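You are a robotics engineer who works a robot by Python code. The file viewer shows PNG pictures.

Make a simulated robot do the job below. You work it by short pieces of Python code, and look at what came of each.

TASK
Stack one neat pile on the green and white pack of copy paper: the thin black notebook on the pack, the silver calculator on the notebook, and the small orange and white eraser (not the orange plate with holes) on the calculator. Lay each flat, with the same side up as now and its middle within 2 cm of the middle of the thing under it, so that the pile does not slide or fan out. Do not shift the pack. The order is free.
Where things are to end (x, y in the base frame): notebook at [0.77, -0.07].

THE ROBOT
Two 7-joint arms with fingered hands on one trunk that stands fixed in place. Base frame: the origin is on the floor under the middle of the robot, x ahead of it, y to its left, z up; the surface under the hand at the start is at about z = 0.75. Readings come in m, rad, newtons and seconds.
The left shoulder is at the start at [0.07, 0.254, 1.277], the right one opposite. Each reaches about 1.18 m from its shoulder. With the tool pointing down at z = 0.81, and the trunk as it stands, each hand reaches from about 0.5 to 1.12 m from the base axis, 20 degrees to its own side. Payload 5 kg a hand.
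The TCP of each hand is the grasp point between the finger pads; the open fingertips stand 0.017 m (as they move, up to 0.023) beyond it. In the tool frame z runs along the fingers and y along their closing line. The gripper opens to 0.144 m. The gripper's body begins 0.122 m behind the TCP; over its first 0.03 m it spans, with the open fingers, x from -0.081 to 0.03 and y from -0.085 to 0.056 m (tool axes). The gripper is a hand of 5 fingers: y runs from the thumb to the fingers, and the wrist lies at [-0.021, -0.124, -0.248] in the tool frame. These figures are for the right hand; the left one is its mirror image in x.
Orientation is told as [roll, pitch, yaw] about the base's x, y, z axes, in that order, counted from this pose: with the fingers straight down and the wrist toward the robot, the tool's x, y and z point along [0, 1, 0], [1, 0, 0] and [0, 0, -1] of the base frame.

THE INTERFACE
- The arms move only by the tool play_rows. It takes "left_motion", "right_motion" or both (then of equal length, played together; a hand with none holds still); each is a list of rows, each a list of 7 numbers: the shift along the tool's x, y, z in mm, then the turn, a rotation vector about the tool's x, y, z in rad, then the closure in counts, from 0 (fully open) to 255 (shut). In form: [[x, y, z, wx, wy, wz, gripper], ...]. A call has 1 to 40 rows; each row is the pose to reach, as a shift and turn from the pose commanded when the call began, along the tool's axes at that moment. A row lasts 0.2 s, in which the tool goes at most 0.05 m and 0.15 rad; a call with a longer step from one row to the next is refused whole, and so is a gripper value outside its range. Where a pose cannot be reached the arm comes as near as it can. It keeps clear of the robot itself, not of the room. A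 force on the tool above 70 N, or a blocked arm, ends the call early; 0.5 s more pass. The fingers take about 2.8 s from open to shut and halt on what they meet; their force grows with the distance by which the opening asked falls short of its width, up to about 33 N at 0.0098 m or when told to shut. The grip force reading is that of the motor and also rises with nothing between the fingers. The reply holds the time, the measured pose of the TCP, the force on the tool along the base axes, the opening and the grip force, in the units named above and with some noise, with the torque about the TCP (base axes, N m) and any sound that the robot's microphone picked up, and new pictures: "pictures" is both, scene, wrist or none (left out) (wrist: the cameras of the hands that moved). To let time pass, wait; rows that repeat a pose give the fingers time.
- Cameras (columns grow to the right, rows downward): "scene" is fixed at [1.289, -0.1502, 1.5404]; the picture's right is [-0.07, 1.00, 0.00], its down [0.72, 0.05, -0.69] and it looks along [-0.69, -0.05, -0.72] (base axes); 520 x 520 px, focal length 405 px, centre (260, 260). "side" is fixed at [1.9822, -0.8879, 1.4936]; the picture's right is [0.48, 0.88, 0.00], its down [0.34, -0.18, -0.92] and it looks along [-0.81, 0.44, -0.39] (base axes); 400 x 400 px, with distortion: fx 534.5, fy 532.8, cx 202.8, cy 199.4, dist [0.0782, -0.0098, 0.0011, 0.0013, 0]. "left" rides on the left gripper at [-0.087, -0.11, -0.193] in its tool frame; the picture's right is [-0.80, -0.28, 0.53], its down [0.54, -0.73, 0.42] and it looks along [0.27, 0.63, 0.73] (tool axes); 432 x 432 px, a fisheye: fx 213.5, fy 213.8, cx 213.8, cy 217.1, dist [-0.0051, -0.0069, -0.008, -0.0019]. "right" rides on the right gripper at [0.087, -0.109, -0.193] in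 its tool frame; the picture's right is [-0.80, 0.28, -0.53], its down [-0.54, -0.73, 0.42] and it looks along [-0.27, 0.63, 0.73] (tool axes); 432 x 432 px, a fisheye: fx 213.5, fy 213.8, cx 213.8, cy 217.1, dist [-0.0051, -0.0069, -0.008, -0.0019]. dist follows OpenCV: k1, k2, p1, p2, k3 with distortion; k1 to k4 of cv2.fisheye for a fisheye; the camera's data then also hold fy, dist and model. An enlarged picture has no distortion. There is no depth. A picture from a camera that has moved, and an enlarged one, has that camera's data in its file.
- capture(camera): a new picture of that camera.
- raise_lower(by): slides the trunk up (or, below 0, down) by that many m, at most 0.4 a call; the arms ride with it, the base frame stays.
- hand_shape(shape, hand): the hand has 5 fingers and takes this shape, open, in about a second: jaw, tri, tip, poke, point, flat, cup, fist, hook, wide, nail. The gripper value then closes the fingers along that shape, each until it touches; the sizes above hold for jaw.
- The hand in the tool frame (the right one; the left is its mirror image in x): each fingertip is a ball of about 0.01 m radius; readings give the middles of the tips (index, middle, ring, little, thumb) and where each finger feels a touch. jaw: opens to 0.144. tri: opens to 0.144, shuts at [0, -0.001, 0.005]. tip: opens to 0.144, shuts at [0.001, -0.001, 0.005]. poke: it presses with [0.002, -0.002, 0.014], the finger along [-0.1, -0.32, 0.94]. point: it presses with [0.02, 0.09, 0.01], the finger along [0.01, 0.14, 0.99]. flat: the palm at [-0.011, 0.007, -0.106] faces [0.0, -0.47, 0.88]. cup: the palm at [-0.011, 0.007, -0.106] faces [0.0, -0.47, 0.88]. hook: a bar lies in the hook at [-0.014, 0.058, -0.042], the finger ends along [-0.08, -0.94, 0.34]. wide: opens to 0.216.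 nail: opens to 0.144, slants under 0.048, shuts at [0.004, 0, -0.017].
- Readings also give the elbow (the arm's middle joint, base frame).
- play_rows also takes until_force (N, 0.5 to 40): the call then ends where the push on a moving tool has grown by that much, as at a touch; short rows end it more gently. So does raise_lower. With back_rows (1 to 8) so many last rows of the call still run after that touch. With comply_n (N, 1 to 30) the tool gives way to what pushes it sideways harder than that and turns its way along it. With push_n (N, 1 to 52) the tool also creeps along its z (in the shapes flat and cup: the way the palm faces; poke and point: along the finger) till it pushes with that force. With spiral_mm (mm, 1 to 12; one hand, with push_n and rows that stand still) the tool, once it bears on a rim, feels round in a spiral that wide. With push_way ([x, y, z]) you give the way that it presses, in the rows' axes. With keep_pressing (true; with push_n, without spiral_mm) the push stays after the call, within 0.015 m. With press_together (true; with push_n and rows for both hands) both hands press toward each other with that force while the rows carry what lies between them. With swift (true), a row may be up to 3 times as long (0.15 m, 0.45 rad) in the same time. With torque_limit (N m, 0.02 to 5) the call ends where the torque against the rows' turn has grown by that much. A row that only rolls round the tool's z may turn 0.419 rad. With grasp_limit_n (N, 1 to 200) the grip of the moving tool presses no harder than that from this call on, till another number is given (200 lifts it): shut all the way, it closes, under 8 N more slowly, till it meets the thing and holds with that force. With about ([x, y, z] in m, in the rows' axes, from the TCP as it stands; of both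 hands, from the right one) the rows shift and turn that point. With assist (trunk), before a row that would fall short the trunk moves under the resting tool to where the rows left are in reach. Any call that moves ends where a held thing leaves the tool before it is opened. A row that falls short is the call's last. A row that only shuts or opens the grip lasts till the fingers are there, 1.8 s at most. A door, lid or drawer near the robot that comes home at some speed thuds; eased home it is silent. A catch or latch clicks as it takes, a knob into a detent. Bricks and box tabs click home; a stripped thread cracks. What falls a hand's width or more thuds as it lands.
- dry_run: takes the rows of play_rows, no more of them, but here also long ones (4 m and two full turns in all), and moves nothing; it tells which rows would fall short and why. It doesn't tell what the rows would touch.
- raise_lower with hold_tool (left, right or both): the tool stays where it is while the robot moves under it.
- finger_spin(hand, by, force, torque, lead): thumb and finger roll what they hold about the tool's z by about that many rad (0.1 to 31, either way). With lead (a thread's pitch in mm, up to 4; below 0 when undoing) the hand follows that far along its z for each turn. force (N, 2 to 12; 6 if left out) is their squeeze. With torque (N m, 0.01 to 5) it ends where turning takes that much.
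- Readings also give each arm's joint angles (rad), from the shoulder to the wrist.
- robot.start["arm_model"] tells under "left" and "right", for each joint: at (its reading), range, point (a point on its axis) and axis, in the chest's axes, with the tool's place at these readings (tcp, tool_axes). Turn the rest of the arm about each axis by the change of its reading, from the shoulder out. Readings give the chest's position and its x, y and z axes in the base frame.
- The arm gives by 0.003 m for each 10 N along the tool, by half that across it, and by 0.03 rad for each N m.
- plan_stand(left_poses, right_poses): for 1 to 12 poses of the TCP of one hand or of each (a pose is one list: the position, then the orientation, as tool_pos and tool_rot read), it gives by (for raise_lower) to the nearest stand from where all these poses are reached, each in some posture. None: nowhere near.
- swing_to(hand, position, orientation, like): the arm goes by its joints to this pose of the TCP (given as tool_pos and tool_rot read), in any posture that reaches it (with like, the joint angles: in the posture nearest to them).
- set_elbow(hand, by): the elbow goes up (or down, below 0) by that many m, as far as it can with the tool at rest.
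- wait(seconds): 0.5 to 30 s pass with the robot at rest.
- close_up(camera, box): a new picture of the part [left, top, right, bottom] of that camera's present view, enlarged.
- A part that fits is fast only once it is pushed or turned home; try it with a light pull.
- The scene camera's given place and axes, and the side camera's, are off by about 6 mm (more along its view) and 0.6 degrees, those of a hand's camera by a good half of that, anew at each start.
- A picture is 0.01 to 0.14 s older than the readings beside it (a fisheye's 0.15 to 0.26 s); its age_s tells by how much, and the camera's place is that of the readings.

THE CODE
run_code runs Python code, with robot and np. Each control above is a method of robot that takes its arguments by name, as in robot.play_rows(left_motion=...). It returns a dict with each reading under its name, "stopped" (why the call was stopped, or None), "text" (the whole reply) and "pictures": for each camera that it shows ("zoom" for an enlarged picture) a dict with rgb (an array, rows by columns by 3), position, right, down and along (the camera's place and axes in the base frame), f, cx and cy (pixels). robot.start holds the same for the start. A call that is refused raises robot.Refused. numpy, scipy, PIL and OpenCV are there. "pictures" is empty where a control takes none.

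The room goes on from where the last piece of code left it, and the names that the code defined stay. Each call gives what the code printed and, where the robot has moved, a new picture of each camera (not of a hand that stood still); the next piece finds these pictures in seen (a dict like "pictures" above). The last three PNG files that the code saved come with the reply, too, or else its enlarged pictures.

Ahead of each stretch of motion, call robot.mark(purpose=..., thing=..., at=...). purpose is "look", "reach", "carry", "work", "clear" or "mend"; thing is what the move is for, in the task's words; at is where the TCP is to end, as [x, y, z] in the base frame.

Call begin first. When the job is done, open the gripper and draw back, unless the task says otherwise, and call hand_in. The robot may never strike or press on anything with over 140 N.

Request:
begin()

```text
The code runs in /workdir/runs/start0.
time: 0.0
left_tool_pos: [0.7381, 0.1985, 0.9893]
left_tool_rot: [0.002, 0.003, 0.001]
left_contact_force: [1.2, -0.1, 0.2]
left_ft_torque: [-0.01, -0.01, 0.0]
left_opening: 0.1437
left_gripper_force: 0.0
left_shape: jaw
left_fingertips: [[-0.0095, 0.0804, 0.0052], [0.0159, 0.0812, 0.0065], [0.0388, 0.083, -0.0002], [0.0606, 0.0798, -0.0258], [-0.0005, -0.083, 0.0037]]
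left_joint angles: [0.606, 0.286, -0.291, 2.016, 0.272, -1.878, 0.4]
left_elbow: [0.3557, 0.3735, 0.9258]
right_tool_pos: [0.7839, -0.3386, 1.0007]
right_tool_rot: [0.0, 0.002, 0.0]
right_contact_force: [0.2, 0.5, -0.2]
right_ft_torque: [-0.01, 0.03, 0.05]
right_opening: 0.1436
right_gripper_force: 0.0
right_shape: jaw
right_fingertips: [[0.0095, 0.0814, 0.0045], [-0.015, 0.0814, 0.0054], [-0.0392, 0.083, 0.0006], [-0.0606, 0.0801, -0.0257], [0.0003, -0.083, 0.003]]
right_joint angles: [0.719, 0.693, -0.394, 1.866, 0.663, -1.62, 0.489]
right_elbow: [0.3355, -0.5449, 1.0215]
trunk travel left (down, up): [-0.375, 0.565]
chest position: [0.0075, -0.0008, 1.278]
chest axes: [[1.0, -0.0004, -0.0057], [0.0004, 1.0, 0.0008], [0.0057, -0.0008, 1.0]]
at 0 s; pictures: scene, right, left, side
```

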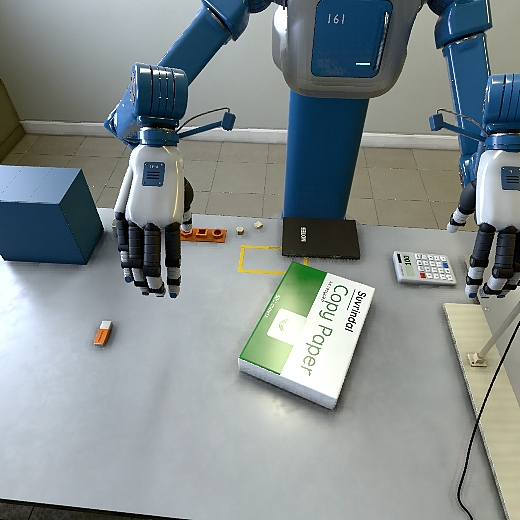

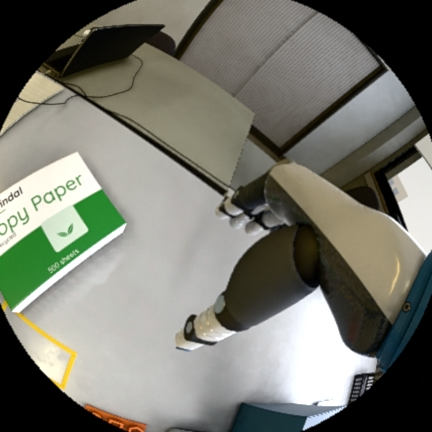

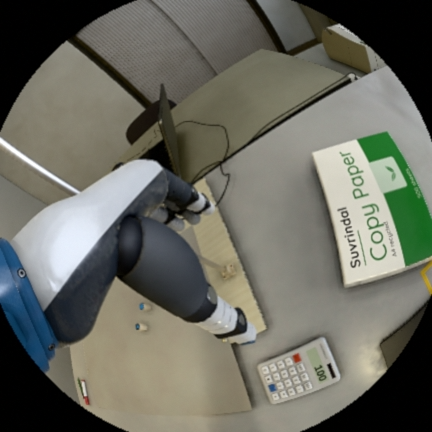

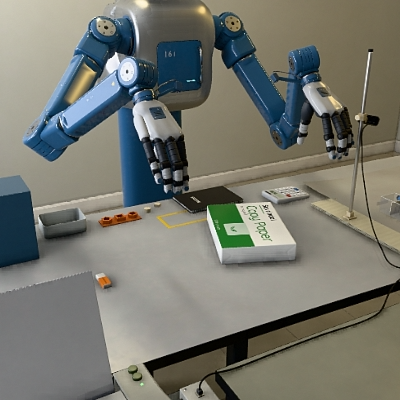

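```python
import json
from PIL import Image
print(robot.start.keys())
for k,v in robot.start.items():
    if k not in('pictures','text'): print(k, v)
for k,p in robot.start['pictures'].items():
    print(k,{a:b for a,b in p.items() if a!='rgb'})
Z={}
for n,c,b in [('nb','scene',[270,195,380,305]),('calc','scene',[375,220,475,320]),('er','scene',[60,290,150,380])]:
    r=robot.close_up(camera=c,box=b); Z[n]=r['pictures']['zoom']
    print(n,{a:b for a,b in Z[n].items() if a!='rgb'},Z[n]['rgb'].shape)
```

```text
dict_keys(['stopped', 'text', 'time', 'left_tool_pos', 'left_tool_rot', 'left_contact_force', 'left_ft_torque', 'left_opening', 'left_gripper_force', 'left_shape', 'left_fingertips', 'left_joint angles', 'left_elbow', 'right_tool_pos', 'right_tool_rot', 'right_contact_force', 'right_ft_torque', 'right_opening', 'right_gripper_force', 'right_shape', 'right_fingertips', 'right_joint angles', 'right_elbow', 'trunk travel left (down, up)', 'chest position', 'chest axes', 'pictures', 'arm_model'])
stopped None
time 0.0
left_tool_pos [0.7381, 0.1985, 0.9893]
left_tool_rot [0.002, 0.003, 0.001]
left_contact_force [1.2, -0.1, 0.2]
left_ft_torque [-0.01, -0.01, 0.0]
left_opening 0.1437
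left_gripper_force 0.0
left_shape jaw
left_fingertips [[-0.0095, 0.0804, 0.0052], [0.0159, 0.0812, 0.0065], [0.0388, 0.083, -0.0002], [0.0606, 0.0798, -0.0258], [-0.0005, -0.083, 0.0037]]
left_joint angles [0.606, 0.286, -0.291, 2.016, 0.272, -1.878, 0.4]
left_elbow [0.3557, 0.3735, 0.9258]
right_tool_pos [0.7839, -0.3386, 1.0007]
right_tool_rot [0.0, 0.002, 0.0]
right_contact_force [0.2, 0.5, -0.2]
right_ft_torque [-0.01, 0.03, 0.05]
right_opening 0.1436
right_gripper_force 0.0
right_shape jaw
right_fingertips [[0.0095, 0.0814, 0.0045], [-0.015, 0.0814, 0.0054], [-0.0392, 0.083, 0.0006], [-0.0606, 0.0801, -0.0257], [0.0003, -0.083, 0.003]]
right_joint angles [0.719, 0.693, -0.394, 1.866, 0.663, -1.62, 0.489]
right_elbow [0.3355, -0.5449, 1.0215]
trunk travel left (down, up) [-0.375, 0.565]
chest position [0.0075, -0.0008, 1.278]
chest axes [[1.0, -0.0004, -0.0057], [0.0004, 1.0, 0.0008], [0.0057, -0.0008, 1.0]]
arm_model {'left': {'at': [0.6058, 0.28554, -0.29182, 2.01673, 0.27262, -1.87763, 0.39898], 'range': [[-1.15192, 2.96706], [-0.40143, 2.56563], [-2.56563, 2.56563], [0.03491, 2.51327], [-2.86234, 2.86234], [-2.00713, 2.00713], [-3.00197, 3.00197]], 'point': [[0.0628, 0.1728, 0.0007], [0.0628, 0.2548, 0.0006], [0.1401, 0.2942, -0.1097], [0.3498, 0.3766, -0.3502], [0.4506, 0.3302, -0.2606], [0.601, 0.2215, -0.0328], [0.6345, 0.2215, -0.0764]], 'axis': [[0.0, -1.0, 0.0008], [0.8188, 0.0005, 0.5741], [-0.5509, -0.281, 0.7858], [-0.0807, -0.9193, -0.3853], [-0.5119, 0.3699, -0.7753], [-0.3081, -0.9215, -0.2363], [-0.6098, 0.0007, 0.7925]], 'slides': [False, False, False, False, False, False, False], 'tcp': [0.7278, 0.2, -0.2798], 'tool_axes': [[0.0002, 1.0, -0.0007], [0.9999, -0.0002, 0.0101], [0.0101, -0.0007, -0.9999]]}, 'right': {'at': [0.71908, 0.6929, -0.39444, 1.86576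, 0.66253, -1.62036, 0.48852], 'range': [[-1.15192, 2.96706], [-0.40143, 2.56563], [-2.56563, 2.56563], [0.03491, 2.51327], [-2.86234, 2.86234], [-2.00713, 2.00713], [-3.00197, 3.00197]], 'point': [[0.0627, -0.1706, 0.0009], [0.0627, -0.2526, 0.001], [0.1344, -0.3424, -0.0798], [0.3315, -0.5414, -0.2533], [0.4498, -0.495, -0.1885], [0.6463, -0.3572, -0.0191], [0.6798, -0.3573, -0.0627]], 'axis': [[0.0, -1.0, 0.0008], [-0.7487, -0.0006, -0.6629], [0.51, -0.6393, -0.5755], [-0.1032, -0.7097, 0.6969], [0.6688, 0.4691, 0.5768], [0.3715, -0.8829, 0.2872], [0.61, -0.0011, -0.7924]], 'slides': [False, False, False, False, False, False, False], 'tcp': [0.7731, -0.3363, -0.266], 'tool_axes': [[0.0003, 1.0, -0.0011], [0.9999, -0.0003, 0.0103], [0.0103, -0.0011, -0.9999]]}}
scene {'position': array([ 1.289 , -0.1502,  1.5404]), 'right': array([-0.0672,  0.9977,  0.    ]), 'down': array([ 0.7221,  0.0486, -0.6901]), 'along': array([-0.6885, -0.0464, -0.7237]), 'f': 404.7, 'cx': 260.0, 'cy': 260.0, 'age_s': 0.045}
right {'position': array([ 0.6765, -0.2512,  1.1944]), 'right': array([ 0.2836, -0.7965,  0.5339]), 'down': array([-0.7266, -0.5418, -0.4225]), 'along': array([ 0.6257, -0.2682, -0.7324]), 'f': 213.5, 'cx': 213.8, 'cy': 217.1, 'fy': 213.8, 'dist': array([-0.0051, -0.0069, -0.008 , -0.0019]), 'model': 'fisheye', 'age_s': 0.211}
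left {'position': array([0.6301, 0.1113, 1.1817]), 'right': array([-0.2848, -0.7958, -0.5343]), 'down': array([-0.7255,  0.5433, -0.4225]), 'along': array([ 0.6265,  0.2673, -0.7322]), 'f': 213.5, 'cx': 213.8, 'cy': 217.1, 'fy': 213.8, 'dist': array([-0.0051, -0.0069, -0.008 , -0.0019]), 'model': 'fisheye', 'age_s': 0.211}
side {'position': array([ 1.9822, -0.8879,  1.4936]), 'right': array([0.4785, 0.8781, 0.    ]), 'down': array([ 0.3382, -0.1843, -0.9229]), 'along': array([-0.8104,  0.4416, -0.3851]), 'f': 534.5, 'cx': 202.8, 'cy': 199.4, 'fy': 532.8, 'dist': array([ 0.0782, -0.0098,  0.0011,  0.0013,  0.    ]), 'model': 'radial', 'age_s': 0.016}
nb {'position': array([ 1.289 , -0.1502,  1.5404]), 'right': array([-0.0672,  0.9977,  0.    ]), 'down': array([ 0.7221,  0.0486, -0.6901]), 'along': array([-0.6885, -0.0464, -0.7237]), 'f': 1913.0, 'cx': -47.3, 'cy': 307.3, 'age_s': 0.045} (520, 520, 3)
calc {'position': array([ 1.289 , -0.1502,  1.5404]), 'right': array([-0.0672,  0.9977,  0.    ]), 'down': array([ 0.7221,  0.0486, -0.6901]), 'along': array([-0.6885, -0.0464, -0.7237]), 'f': 2104.3, 'cx': -598.0, 'cy': 208.0, 'age_s': 0.045} (520, 520, 3)
er {'position': array([ 1.289 , -0.1502,  1.5404]), 'right': array([-0.0672,  0.9977,  0.    ]), 'down': array([ 0.7221,  0.0486, -0.6901]), 'along': array([-0.6885, -0.0464, -0.7237]), 'f': 2338.1, 'cx': 1155.6, 'cy': -173.3, 'age_s': 0.045} (520, 520, 3)
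at 0 s; pictures: 002_zoom.png, 003_zoom.png, 004_zoom.png
```

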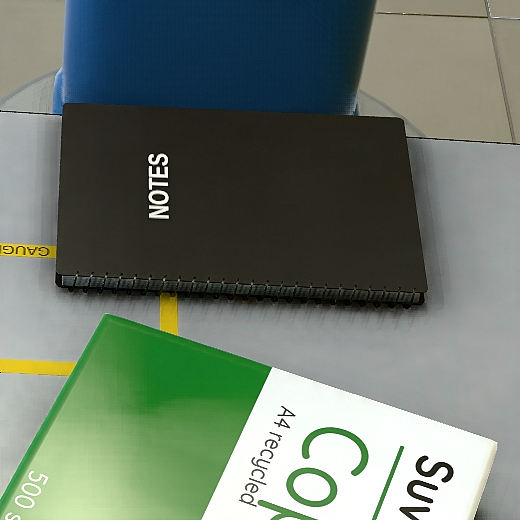

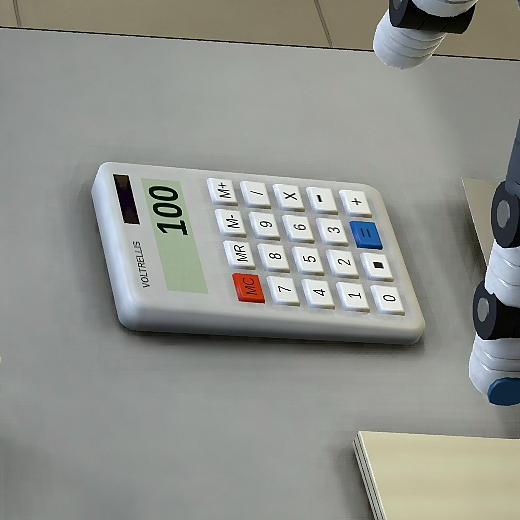

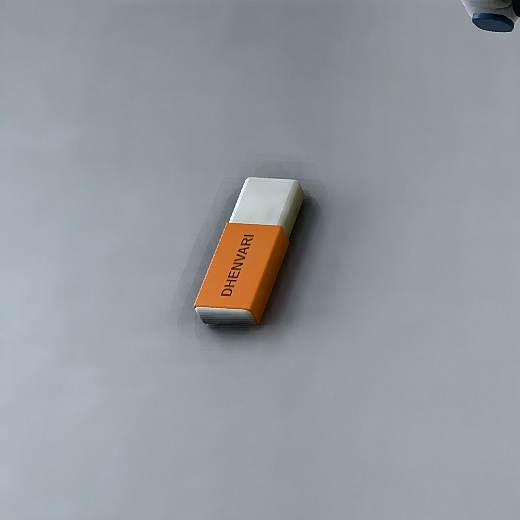

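```python
for n,c,b in [('nb_s','side',[165,165,255,255]),('calc_s','side',[250,160,320,230]),('pack','scene',[225,250,390,415])]:
    r=robot.close_up(camera=c,box=b); Z[n]=r['pictures']['zoom']
    print(n,{a:b for a,b in Z[n].items() if a in('f','cx','cy')},Z[n]['rgb'].shape)
```

```text
nb_s {'f': 2369.5, 'cx': 168.0, 'cy': 152.9} (400, 400, 3)
calc_s {'f': 3047.3, 'cx': -267.1, 'cy': 225.0} (400, 400, 3)
pack {'f': 1275.3, 'cx': 110.3, 'cy': 31.5} (520, 520, 3)
at 0 s; pictures: 005_zoom.png, 006_zoom.png, 007_zoom.png
```

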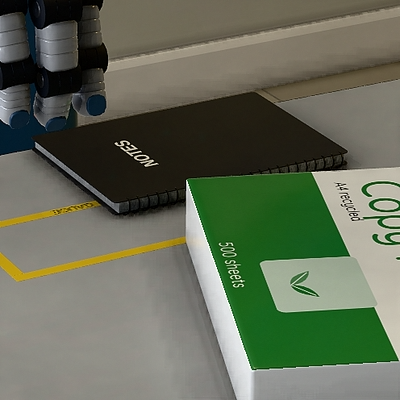

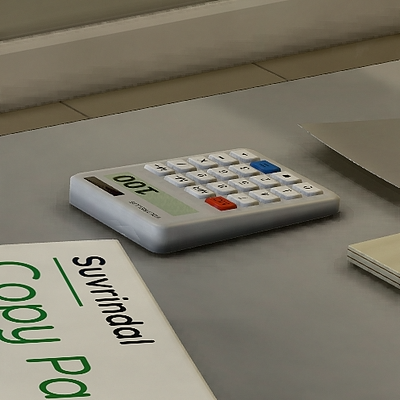

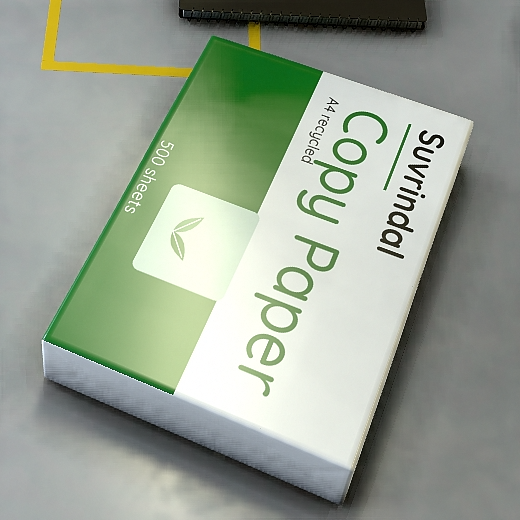

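```python
for n,c,b in [('pack_s','side',[195,175,305,285]),('calc_l','left',[245,315,355,425]),('er_s','side',[70,250,136,316])]:
    r=robot.close_up(camera=c,box=b); Z[n]=r['pictures']['zoom']
    print(n,{a:b for a,b in Z[n].items() if a!='rgb'},Z[n]['rgb'].shape)
```

```text
pack_s {'position': array([ 1.9822, -0.8879,  1.4936]), 'right': array([0.4785, 0.8781, 0.    ]), 'down': array([ 0.3382, -0.1843, -0.9229]), 'along': array([-0.8104,  0.4416, -0.3851]), 'f': 1941.2, 'cx': 29.3, 'cy': 88.8, 'age_s': 0.016} (400, 400, 3)
calc_l {'position': array([0.6301, 0.1113, 1.1817]), 'right': array([-0.2848, -0.7958, -0.5343]), 'down': array([-0.7255,  0.5433, -0.4225]), 'along': array([ 0.6265,  0.2673, -0.7322]), 'f': 217.6, 'cx': -34.8, 'cy': -34.8, 'age_s': 0.211} (432, 432, 3)
er_s {'position': array([ 1.9822, -0.8879,  1.4936]), 'right': array([0.4785, 0.8781, 0.    ]), 'down': array([ 0.3382, -0.1843, -0.9229]), 'along': array([-0.8104,  0.4416, -0.3851]), 'f': 3247.4, 'cx': 803.4, 'cy': -307.0, 'age_s': 0.016} (400, 400, 3)
at 0 s; pictures: 008_zoom.png, 009_zoom.png, 010_zoom.png
```

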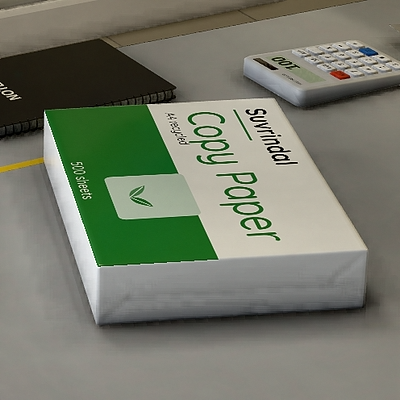

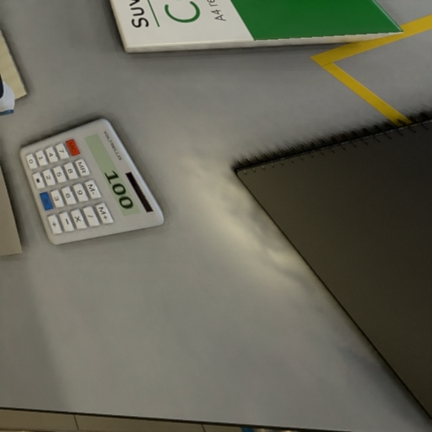

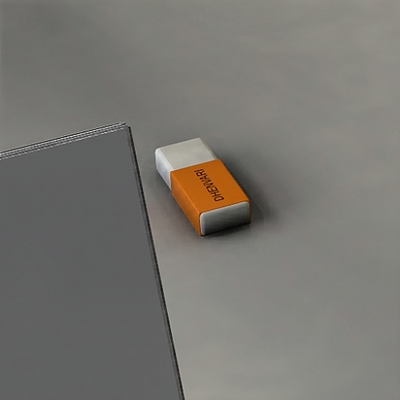

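```python
import cv2
np.set_printoptions(precision=4,suppress=True)
def ray(p,uv):
    u,v=uv
    m=p.get('model')
    if m=='fisheye':
        K=np.array([[p['f'],0,p['cx']],[0,p['fy'],p['cy']],[0,0,1]])
        q=cv2.fisheye.undistortPoints(np.array([[[u,v]]],float),K,np.array(p['dist'],float))[0,0]
    elif m=='radial':
        K=np.array([[p['f'],0,p['cx']],[0,p['fy'],p['cy']],[0,0,1]])
        q=cv2.undistortPoints(np.array([[[u,v]]],float),K,np.array(p['dist'],float))[0,0]
    else: q=np.array([(u-p['cx'])/p['f'],(v-p['cy'])/p['f']])
    d=q[0]*np.array(p['right'])+q[1]*np.array(p['down'])+np.array(p['along'])
    return np.array(p['position']),d/np.linalg.norm(d)
def onz(p,uv,z):
    o,d=ray(p,uv); return o+d*(z-o[2])/d[2]
def tri(*obs):
    A=np.zeros((3,3));b=np.zeros(3);R=[]
    for p,uv in obs:
        o,d=ray(p,uv);M=np.eye(3)-np.outer(d,d);A+=M;b+=M@o;R.append((o,M))
    x=np.linalg.solve(A,b)
    return x,[round(float(np.linalg.norm(M@(x-o))),4) for o,M in R]
def proj(p,X):
    X=np.atleast_2d(X)-np.array(p['position'])
    c=np.stack([X@np.array(p['right']),X@np.array(p['down']),X@np.array(p['along'])],1)
    m=p.get('model')
    if m=='fisheye':
        r=np.hypot(c[:,0],c[:,1]);th=np.arctan2(r,c[:,2]);k=p['dist']
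        td=th*(1+k[0]*th**2+k[1]*th**4+k[2]*th**6+k[3]*th**8)
        return np.stack([p['cx']+p['f']*td*c[:,0]/r,p['cy']+p['fy']*td*c[:,1]/r],1)
    if m=='radial':
        K=np.array([[p['f'],0,p['cx']],[0,p['fy'],p['cy']],[0,0,1]])
        return cv2.projectPoints(c,np.zeros(3),np.zeros(3),K,np.array(p['dist'],float))[0][:,0]
    return np.stack([p['cx']+p['f']*c[:,0]/c[:,2],p['cy']+p['f']*c[:,1]/c[:,2]],1)
print('pack')
for a,b in [((214,36),(44,110)),((474,121),(291,98)),((350,471),(367,250)),((43,341),(98,266)),((343,505),(364,306)),((46,378),(98,325))]:
    print(tri((Z['pack'],a),(Z['pack_s'],b)))
print('nb')
for a,b in [((63,102),(33,139)),((404,118),(254,91)),((428,291),(348,151)),((55,273),(118,203))]:
    print(tri((Z['nb'],a),(Z['nb_s'],b)), onz(Z['nb'],a,0.762))
print('calc')
for a,b,c in [((249,287),(220,202),(72,148)),((366,234),(263,165),(46,201)),((387,298),(305,187),(31,161)),((356,201),(243,154),(55,226)),((222,190),(158,167),(105,214))]:
    print(tri((Z['calc'],a),(Z['calc_s'],b)),tri((Z['calc'],a),(Z['calc_s'],b),(Z['calc_l'],c)))
print('er')
for a,b in [((246,177),(155,149)),((298,180),(199,138)),((194,306),(199,213)),((250,310),(249,200)),((228,223),(170,171)),((281,226),(218,159))]:
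    print(tri((Z['er'],a),(Z['er_s'],b)))
print('tape')
print(tri((Z['pack'],(42,69)),(Z['nb_s'],(17,281))))
S=robot.start['pictures']
for uv in [(110,209),(200,214),(400,228),(450,231)]: print(onz(S['scene'],uv,0.75))
print(onz(Z['nb'],(0,111),0.75),onz(Z['nb'],(520,144),0.75),onz(Z['calc_l'],(0,408),0.75),onz(Z['calc_l'],(400,430),0.75))
```

```text
pack
(array([ 0.5925, -0.1153,  0.8094]), [0.0004, 0.0004])
(array([0.683 , 0.0793, 0.8193]), [0.0076, 0.0076])
(array([ 0.9455, -0.0298,  0.8092]), [0.0005, 0.0005])
(array([ 0.8698, -0.2223,  0.8084]), [0.0006, 0.0006])
(array([ 0.9444, -0.0275,  0.7594]), [0.0003, 0.0003])
(array([ 0.8692, -0.2219,  0.7578]), [0.0001, 0.0001])
nb
(array([ 0.3823, -0.1418,  0.7724]), [0.0026, 0.0026]) [ 0.3665 -0.1431  0.762 ]
(array([0.3828, 0.0654, 0.7741]), [0.0007, 0.0007]) [0.3676 0.0685 0.762 ]
(array([0.5296, 0.0651, 0.7732]), [0.0008, 0.0008]) [0.5176 0.0678 0.762 ]
(array([ 0.5319, -0.1424,  0.774 ]), [0.0022, 0.0022]) [ 0.5175 -0.1435  0.762 ]
calc
(array([0.5919, 0.2122, 0.7804]), [0.0009, 0.0009]) (array([0.5937, 0.2107, 0.7817]), [0.0011, 0.0011, 0.0007])
(array([0.5499, 0.2784, 0.7778]), [0.0007, 0.0007]) (array([0.5533, 0.2752, 0.7801]), [0.0017, 0.0012, 0.0017])
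(array([0.5922, 0.2783, 0.7778]), [0.001, 0.001]) (array([0.5947, 0.2757, 0.7795]), [0.0015, 0.0015, 0.0015])
(array([0.5274, 0.2793, 0.7777]), [0.0011, 0.0011]) (array([0.5309, 0.2759, 0.78  ]), [0.0018, 0.0016, 0.002])
(array([0.5277, 0.2117, 0.7815]), [0.0008, 0.0008]) (array([0.5315, 0.2088, 0.7841]), [0.0016, 0.0013, 0.0012])
er
(array([ 0.7717, -0.549 ,  0.768 ]), [0.0002, 0.0002])
(array([ 0.7707, -0.5286,  0.767 ]), [0.0001, 0.0001])
(array([ 0.831 , -0.5492,  0.7678]), [0.0001, 0.0001])
(array([ 0.8313, -0.5273,  0.7678]), [0.0001, 0.0001])
(array([ 0.7932, -0.5491,  0.768 ]), [0.0002, 0.0002])
(array([ 0.7933, -0.5278,  0.768 ]), [0.0001, 0.0001])
tape
(array([ 0.5922, -0.2534,  0.7588]), [0.0003, 0.0003])
[ 0.3523 -0.6744  0.75  ]
[ 0.3573 -0.395   0.75  ]
[0.3808 0.1981 0.75  ]
[0.3843 0.3404 0.75  ]
[ 0.3638 -0.1825  0.75  ] [0.3734 0.1415 0.75  ] [0.3997 0.4319 0.75  ] [0.3917 0.0854 0.75  ]
at 0 s; pictures: none, as the robot has not moved
```

```python
def zoom(n,c,b,s=2,save=True):
    r=robot.close_up(camera=c,box=b); Z[n]=r['pictures']['zoom']
    if save:
        im=Image.fromarray(Z[n]['rgb']); im=im.resize((im.width*s,im.height*s),Image.BICUBIC); im.save(f'{n}.png')
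    return Z[n]
def bright(n,g=0.55,s=2):
    a=(255*(Z[n]['rgb']/255.)**g).astype(np.uint8); im=Image.fromarray(a); im.resize((im.width*s,im.height*s),Image.BICUBIC).save(f'{n}.png')
zoom('nbs1','side',[168,175,228,235]);bright('nbs1')
zoom('nb1','scene',[275,200,365,290]);bright('nb1')
zoom('nbl','left',[300,240,432,372]);bright('nbl')
```

```text
at 0 s; pictures: nbs1.png, nb1.png, nbl.png
```

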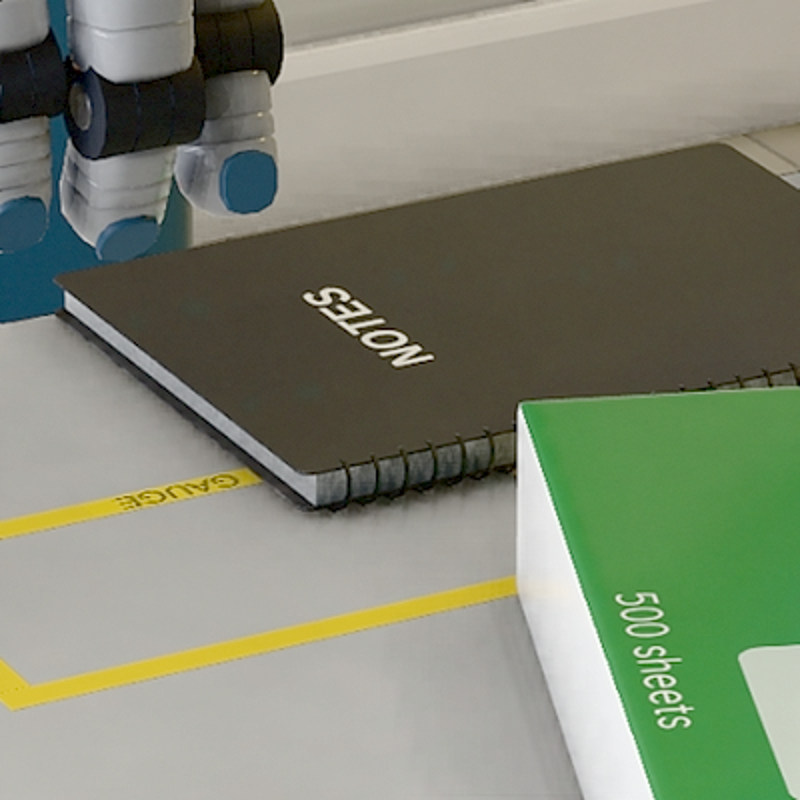

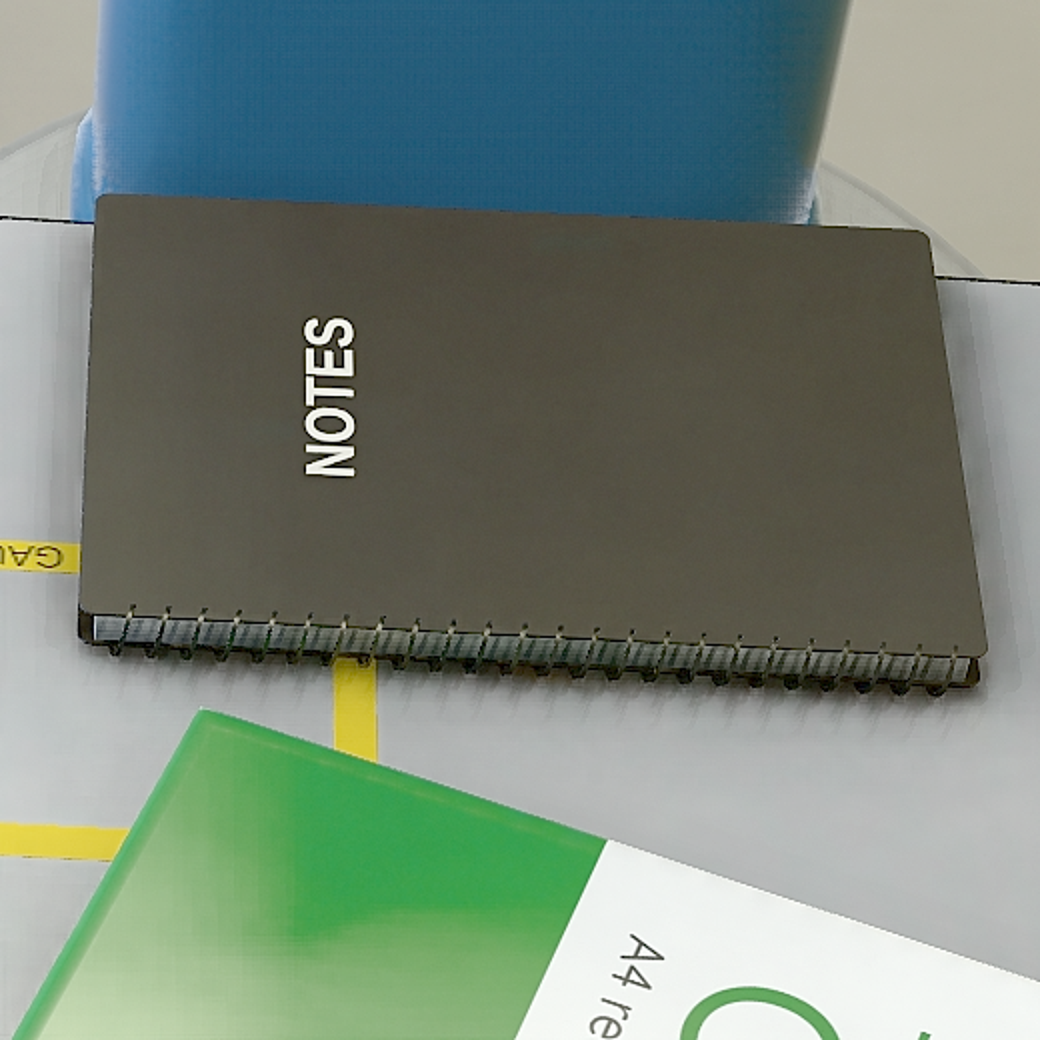

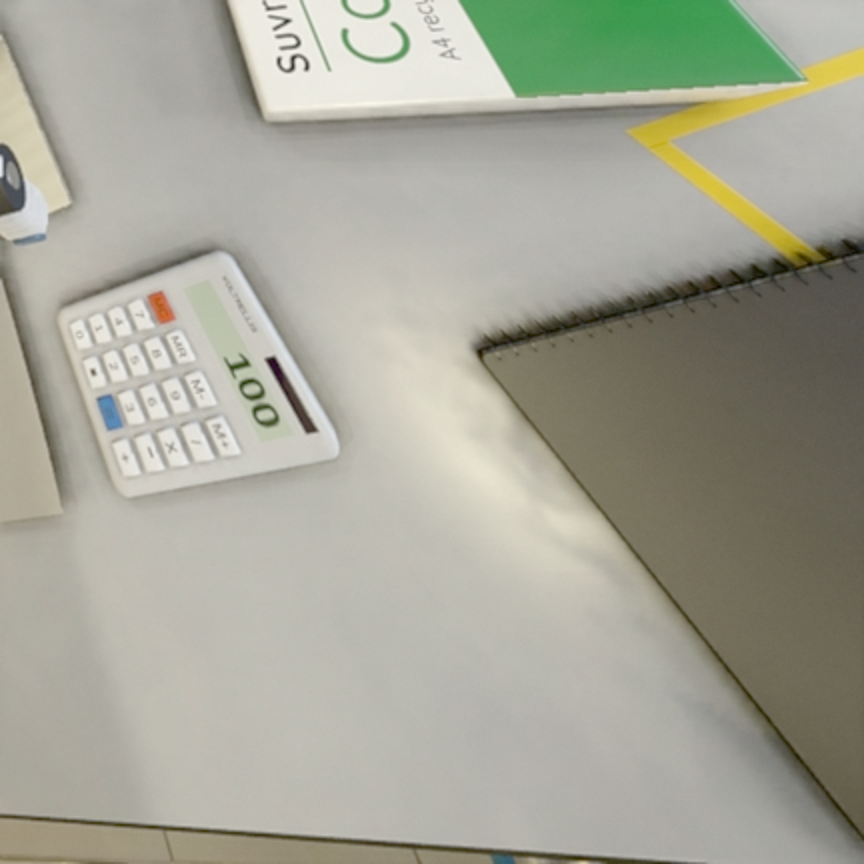

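```python
zoom('pl','left',[300,120,432,300]);
zoom('pr','right',[0,140,140,320]);
zoom('tr','right',[0,280,150,430]);
for n in ('pl','pr','tr'): print(n,{a:b for a,b in Z[n].items() if a in('f','cx','cy')},Z[n]['rgb'].shape)
```

```text
pl {'f': 100.7, 'cx': 215.8, 'cy': 215.8} (432, 432, 3)
pr {'f': 153.5, 'cx': 328.9, 'cy': 102.7} (432, 432, 3)
tr {'f': 235.8, 'cx': 505.7, 'cy': -74.0} (432, 432, 3)
at 0 s; pictures: pl.png, pr.png, tr.png
```

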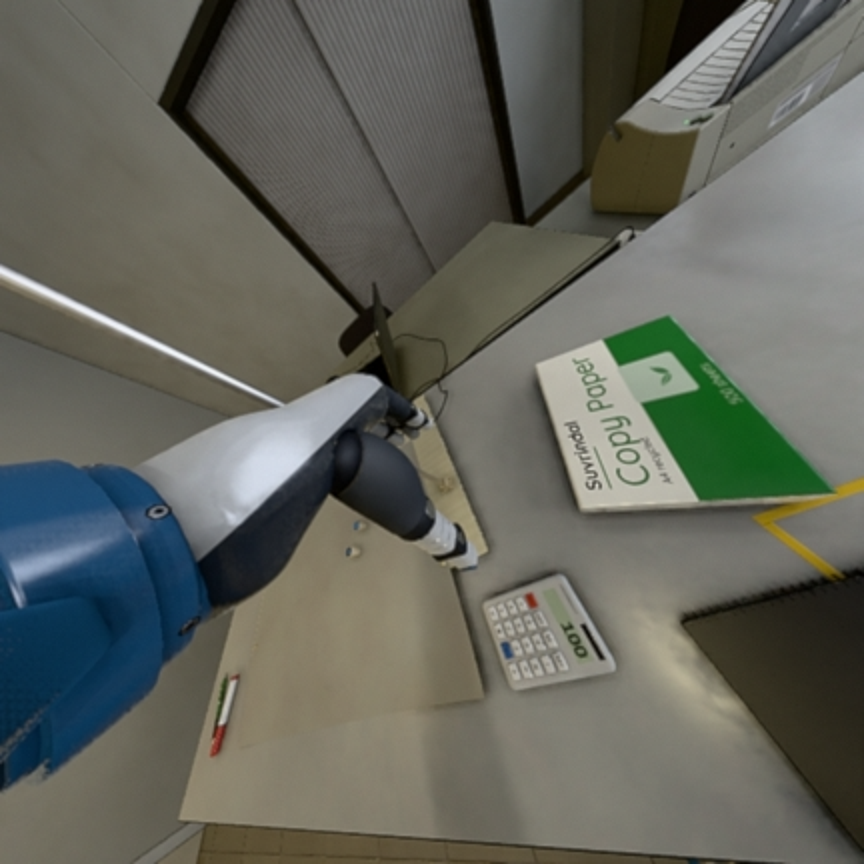

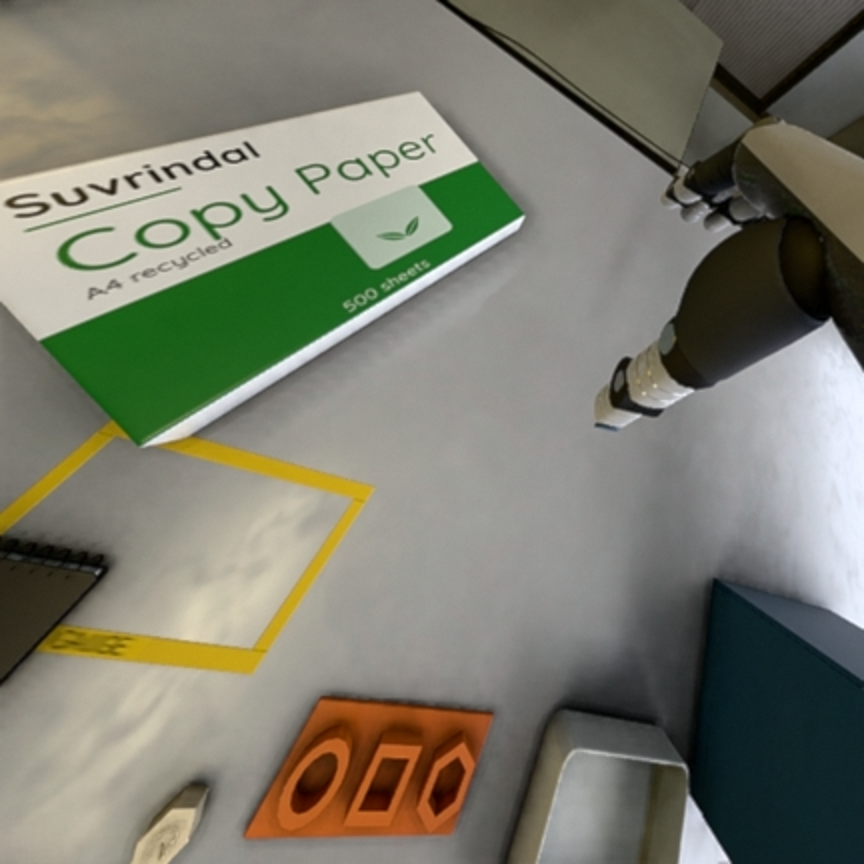

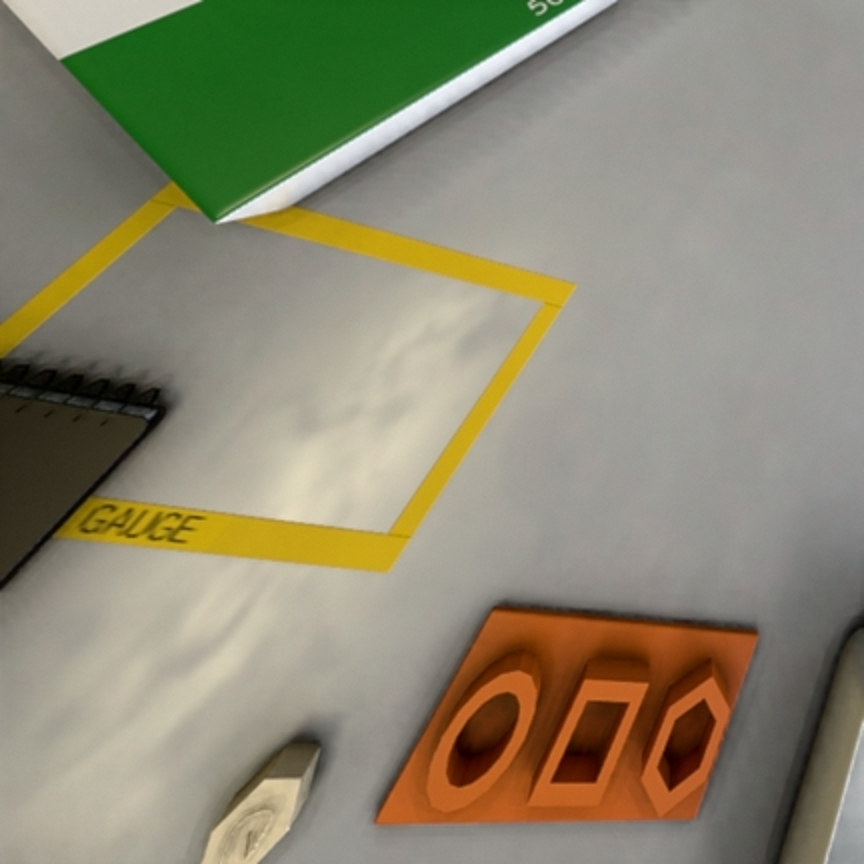

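```python
from scipy.spatial.transform import Rotation as Rot
R0=np.array([[0,1,0],[1,0,0],[0,0,-1.]]).T
def Rof(rpy): return Rot.from_euler('xyz',rpy).as_matrix()@R0
def rpyof(R): return Rot.from_matrix(R@R0.T).as_euler('xyz')
def tips(r,h): return np.array(r[h+'_tool_pos'])+np.array(r[h+'_fingertips'])@Rof(r[h+'_tool_rot']).T
from PIL import ImageDraw
def overlay(n,pts,s=2,p=None,col='red',lines=None,g=1.0):
    p=p or Z[n]
    im=Image.fromarray((255*(p['rgb']/255.)**g).astype(np.uint8)); im=im.resize((im.width*s,im.height*s),Image.BICUBIC); d=ImageDraw.Draw(im)
    if len(pts):
        for u,v in proj(p,pts)*s: d.ellipse([u-3,v-3,u+3,v+3],outline=col,width=2)
    for L in (lines or []):
        L=np.array(L); Q=np.concatenate([np.linspace(L[i],L[i+1],12) for i in range(len(L)-1)])
        d.line([tuple(q) for q in proj(p,Q)*s],fill='cyan',width=1)
    im.save(n+'.png')
zoom('fr','scene',[110,220,200,310],save=False); overlay('fr',tips(robot.start,'right'))
zoom('fl','scene',[430,215,520,305],save=False); overlay('fl',tips(robot.start,'left'))
zoom('ps2','side',[200,185,300,285]);
```

```text
at 0 s; pictures: fr.png, fl.png, ps2.png
```

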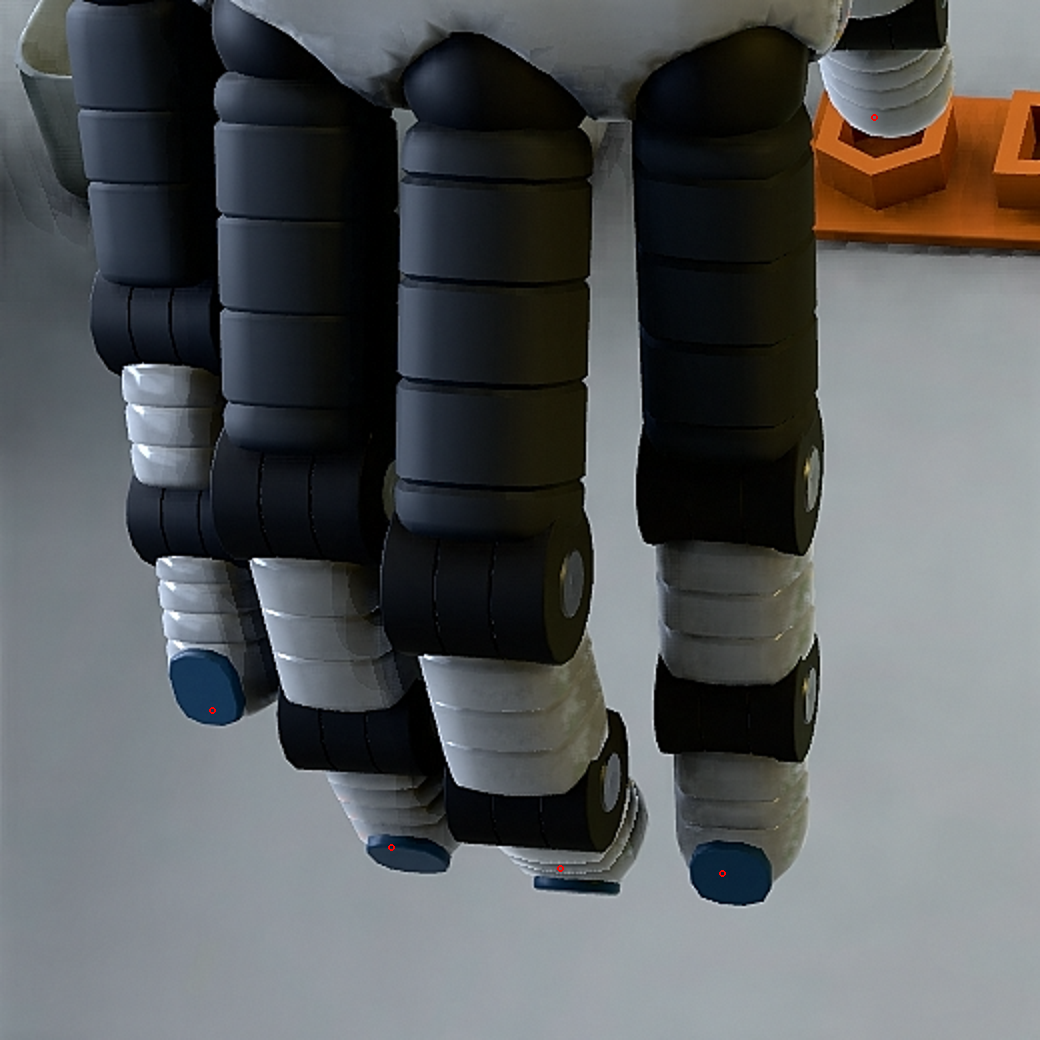

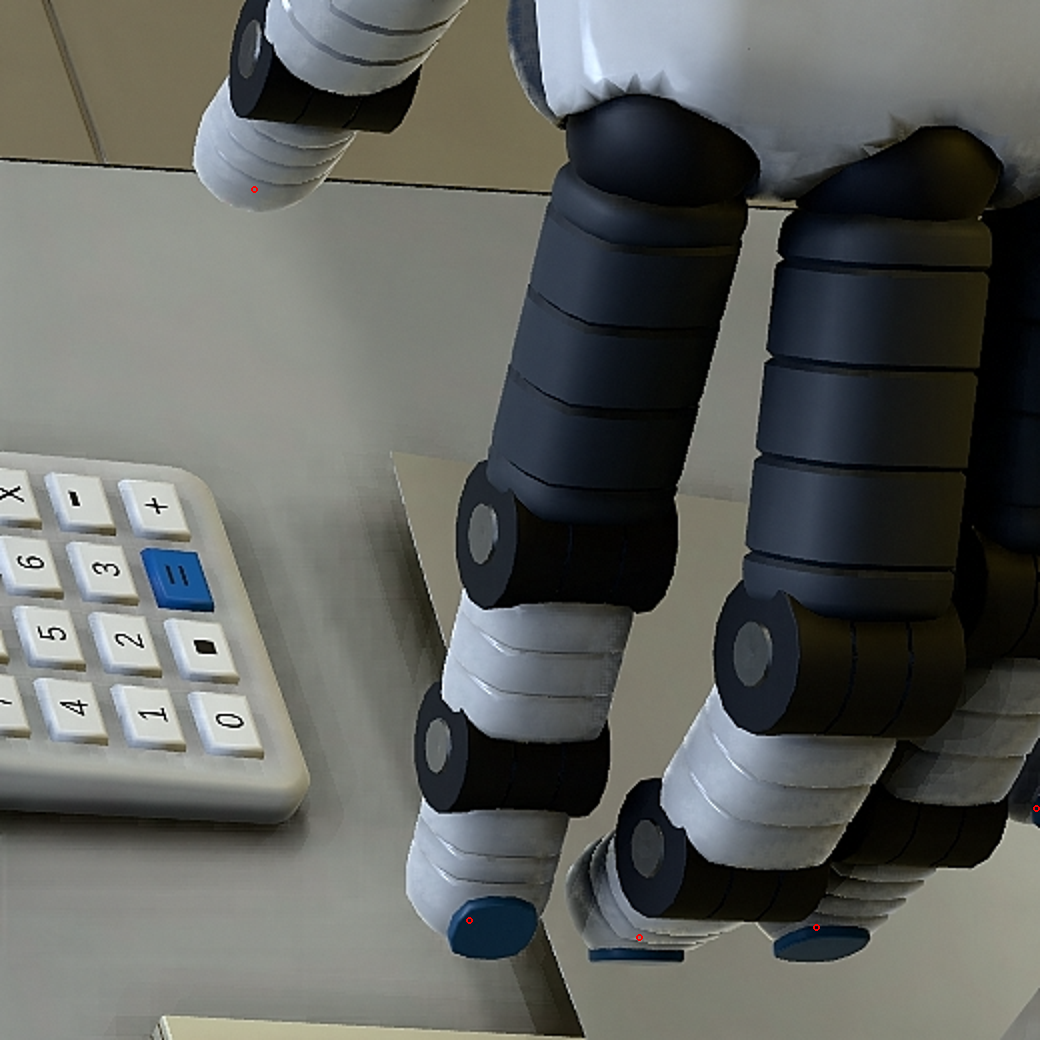

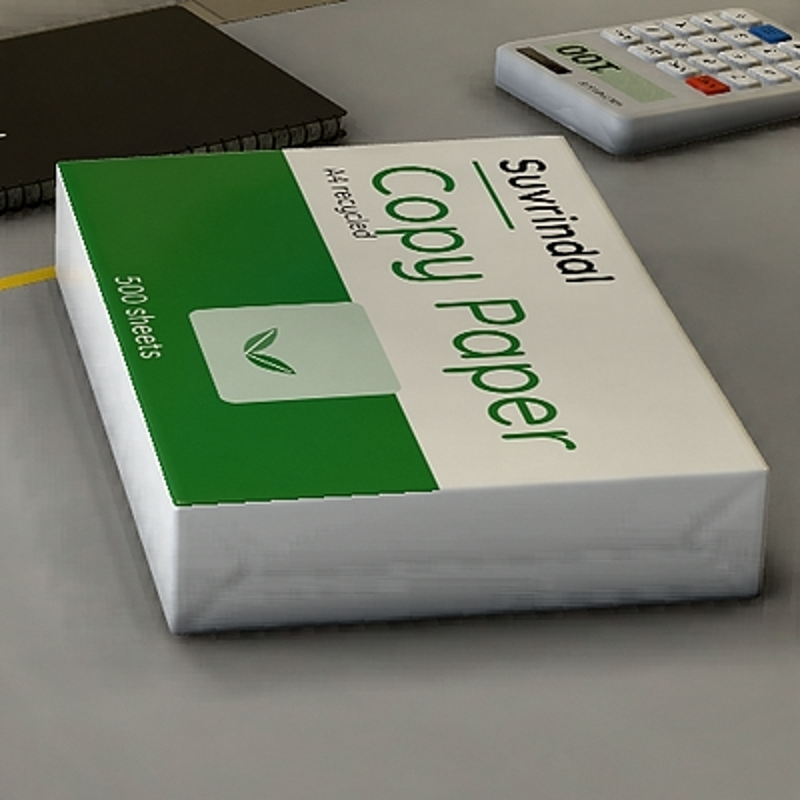

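```python
from scipy.optimize import least_squares
camof={'nb':'scene','calc':'scene','er':'scene','pack':'scene','nb1':'scene','fr':'scene','fl':'scene','nb_s':'side','calc_s':'side','pack_s':'side','er_s':'side','nbs1':'side','ps2':'side','calc_l':'left','nbl':'left','pl':'left','pr':'right','tr':'right'}
h=lambda u,v:(u/2,v/2)
OBS={
'P1':[('nb1',h(203,709)),('ps2',h(57,162)),('nbl',h(808,82)),('tr',h(217,221))],
'P2':[('pack',(474,121)),('ps2',h(563,136)),('pl',h(580,507))],
'P3':[('pack',(350,471)),('ps2',h(767,468)),('pl',h(536,364)),('pr',h(419,93))],
'P4':[('pack',(43,341)),('ps2',h(176,505)),('pl',h(669,316)),('pr',h(524,215))],
'G1':[('nb1',h(607,840)),('ps2',h(282,150)),('nbl',h(515,96)),('tr',h(61,61))],
'G2':[('pack',(174,394)),('ps2',h(439,489)),('pl',h(602,339)),('pr',h(479,161))],
'T1':[('pack',(42,69)),('nbs1',h(14,710)),('tr',h(577,285))],
'T2':[('nbl',h(627,131))],
'MC':[('calc',(249,287)),('calc_s',(220,202)),('nbl',h(162,307))],
'EQ':[('calc',(366,234)),('calc_s',(263,165)),('nbl',h(110,411))],
'K0':[('calc',(387,298)),('calc_s',(305,187)),('nbl',h(81,334))],
'KP':[('calc',(356,201)),('calc_s',(243,154)),('nbl',h(126,457))],
'MP':[('calc',(222,190)),('calc_s',(158,167)),('nbl',h(223,437))],
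'N1':[('nb1',h(96,194)),('nbs1',h(51,277))],
'N2':[('nb1',h(930,231)),('nbs1',h(727,140))],
'N3':[('nb1',h(989,657)),('ps2',h(349,112)),('nbl',h(479,351))],
'N4':[('nb1',h(78,610)),('nbs1',h(306,475)),('tr',h(154,418))],
'E1':[('er',(228,223)),('er_s',(170,171))],
'E2':[('er',(281,226)),('er_s',(218,159))],
'E3':[('er',(194,306)),('er_s',(199,213))],
'E4':[('er',(250,310)),('er_s',(249,200))],
'BD':[('calc',(358,432)),('calc_s',(348,246)),('nbl',h(72,205))],
}
del OBS['T2']
cams=['scene','side','left','right']
def adj(p,c):
    q=dict(p); Rm=Rot.from_rotvec(c[3:]).as_matrix()
    q['position']=np.array(p['position'])+c[:3]
    for k in('right','down','along'): q[k]=Rm@np.array(p[k])
    return q
names=list(OBS)
X0=np.array([tri(*[(Z[n],uv) for n,uv in OBS[k]])[0] for k in names])
tr_=tips(robot.start,'right');tl_=tips(robot.start,'left')
KN=[('fr',h(742,835),tr_[0]),('fr',h(888,75),tr_[4]),('fl',h(262,150),tl_[4]),('fl',h(475,878),tl_[0])]
def res(x,useK=True):
    C={c:x[6*i:6*i+6] for i,c in enumerate(cams)};X=x[24:].reshape(-1,3);r=[]
    for c in cams:
        sp,sr=(0.005,0.007) if c in('scene','side') else (0.0025,0.004)
        r+=list(C[c][:3]/sp)+list(C[c][3:]/sr)
    for k,P in zip(names,X):
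        for n,uv in OBS[k]:
            o,d=ray(adj(Z[n],C[camof[n]]),uv); e=(P-o)-d*((P-o)@d); r+=list(e/0.0008)
    if useK:
      for n,uv,P in KN:
        o,d=ray(adj(Z[n],C[camof[n]]),uv); e=(P-o)-d*((P-o)@d); r+=list(e/0.003)
    zz=[X[names.index(k)][2] for k in('P1','P2','P3','P4','G1','G2')]
    r+=list((zz-np.mean(zz))/0.0007)
    return np.array(r)
for uk in (False,True):
    s=least_squares(res,np.r_[np.zeros(24),X0.ravel()],args=(uk,))
    CAL={c:s.x[6*i:6*i+6] for i,c in enumerate(cams)};PT=dict(zip(names,s.x[24:].reshape(-1,3)))
    print(s.cost,CAL)
    for k in names: print(k,PT[k])
```

```text
14.21190290119467 {'scene': array([-0.0015, -0.0036,  0.0005, -0.0013, -0.0088, -0.0009]), 'side': array([ 0.0017,  0.0015, -0.0031, -0.0059, -0.0006,  0.0011]), 'left': array([-0.0019, -0.    ,  0.0011, -0.0026, -0.0005,  0.0021]), 'right': array([ 0.0019,  0.0006, -0.0005,  0.0013, -0.0024, -0.0045])}
P1 [ 0.5955 -0.1199  0.8016]
P2 [0.671  0.0755 0.8015]
P3 [ 0.9471 -0.0333  0.8012]
P4 [ 0.8719 -0.2262  0.8011]
G1 [ 0.6284 -0.0344  0.8018]
G2 [ 0.9056 -0.1414  0.8019]
T1 [ 0.5964 -0.258   0.7522]
MC [0.5909 0.2106 0.7683]
EQ [0.5486 0.2773 0.7653]
K0 [0.5908 0.2776 0.765 ]
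KP [0.5265 0.2779 0.7654]
MP [0.5261 0.2105 0.769 ]
N1 [ 0.3846 -0.147   0.7645]
N2 [0.3857 0.062  0.7645]
N3 [0.5327 0.0611 0.7639]
N4 [ 0.5318 -0.1467  0.7642]
E1 [ 0.7974 -0.5538  0.7638]
E2 [ 0.7975 -0.5325  0.7636]
E3 [ 0.8353 -0.554   0.7637]
E4 [ 0.8355 -0.5321  0.7636]
BD [0.6704 0.2464 0.7605]
15.056785082153738 {'scene': array([-0.0003, -0.0027,  0.0007, -0.0009, -0.0088, -0.0012]), 'side': array([ 0.003 ,  0.0017, -0.0032, -0.0054, -0.0008,  0.0008]), 'left': array([-0.0015,  0.0012,  0.0011, -0.0016, -0.001 ,  0.002 ]), 'right': array([ 0.0023,  0.0015, -0.0008,  0.0022, -0.0028, -0.0048])}
P1 [ 0.596  -0.1184  0.801 ]
P2 [0.6716 0.0771 0.8009]
P3 [ 0.948  -0.0319  0.8006]
P4 [ 0.8727 -0.2249  0.8005]
G1 [ 0.629  -0.0329  0.8012]
G2 [ 0.9064 -0.1401  0.8014]
T1 [ 0.5969 -0.2567  0.7515]
MC [0.5915 0.2124 0.7678]
EQ [0.5491 0.2793 0.7647]
K0 [0.5913 0.2796 0.7645]
KP [0.527  0.2798 0.7648]
MP [0.5266 0.2123 0.7684]
N1 [ 0.3849 -0.1455  0.7638]
N2 [0.386  0.0638 0.7639]
N3 [0.5332 0.0628 0.7633]
N4 [ 0.5323 -0.1453  0.7635]
E1 [ 0.7981 -0.5528  0.763 ]
E2 [ 0.7982 -0.5314  0.7629]
E3 [ 0.836  -0.5529  0.763 ]
E4 [ 0.8362 -0.531   0.7629]
BD [0.671  0.2483 0.76  ]
at 0 s; pictures: none, as the robot has not moved
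```

```python
def cal(p,cam): return adj(p,CAL[cam])
def ortho(p,xr,yr,z,res=0.0004,grid=0.02,g=1.0):
    xs=np.arange(xr[1],xr[0],-res);ys=np.arange(yr[1],yr[0],-res)
    XX,YY=np.meshgrid(xs,ys,indexing='ij'); ZZ=z(XX,YY) if callable(z) else np.full_like(XX,z)
    uv=proj(p,np.stack([XX,YY,ZZ],-1).reshape(-1,3)).reshape(*XX.shape,2).astype(np.float32)-0.5
    a=cv2.remap(p['rgb'],uv[...,0],uv[...,1],cv2.INTER_CUBIC)
    im=Image.fromarray((255*(a/255.)**g).astype(np.uint8));d=ImageDraw.Draw(im)
    for x in np.arange(np.ceil(xr[0]/grid)*grid,xr[1],grid):
        v=(xr[1]-x)/res
        d.text((2,v-10),f'{x:.2f}',fill='yellow')
        for y in np.arange(np.ceil(yr[0]/grid)*grid,yr[1],grid):
            u=(yr[1]-y)/res; d.line([u-3,v,u+3,v],fill='red');d.line([u,v-3,u,v+3],fill='red')
    for y in np.arange(np.ceil(yr[0]/grid)*grid,yr[1],grid): d.text(((yr[1]-y)/res-10,2),f'{y:.2f}',fill='yellow')
    return im
def hcat(ims,name):
    W=sum(i.width for i in ims);H=max(i.height for i in ims);o=Image.new('RGB',(W,H));x=0
    for i in ims:o.paste(i,(x,0));x+=i.width
    o.save(name)
zc=lambda X,Y:0.7655-(Y-0.212)*0.05
hcat([ortho(cal(Z['calc'],'scene'),(0.48,0.64),(0.13,0.33),zc,0.0003),ortho(cal(Z['nbl'],'left'),(0.48,0.64),(0.13,0.33),zc,0.0003)],'o1.png')
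hcat([ortho(cal(Z['er'],'scene'),(0.75,0.86),(-0.59,-0.49),0.763,0.0002,0.01),ortho(cal(Z['er_s'],'side'),(0.75,0.86),(-0.59,-0.49),0.763,0.0002,0.01)],'o2.png')
d=np.radians
print(robot.plan_stand(right_poses=[[0.459,-0.041,0.768,0,0,0],[0.459,-0.041,0.88,0,0,0],[0.771,-0.073,0.82,0,0,d(69)]]))
print(robot.plan_stand(left_poses=[[0.56,0.23,0.768,0,0,0],[0.771,-0.073,0.83,0,0,d(-111)]]))
print(robot.plan_stand(left_poses=[[0.56,0.23,0.768,0,0,0],[0.771,-0.073,0.83,0,0,d(69)]]))
```

```text
{'stopped': None, 'text': 'by: 0.0', 'by': 0.0, 'pictures': {}}
{'stopped': None, 'text': 'by: -0.1', 'by': -0.1, 'pictures': {}}
{'stopped': None, 'text': 'by: -0.1', 'by': -0.1, 'pictures': {}}
at 0 s; pictures: scene, side, o1.png, o2.png
```

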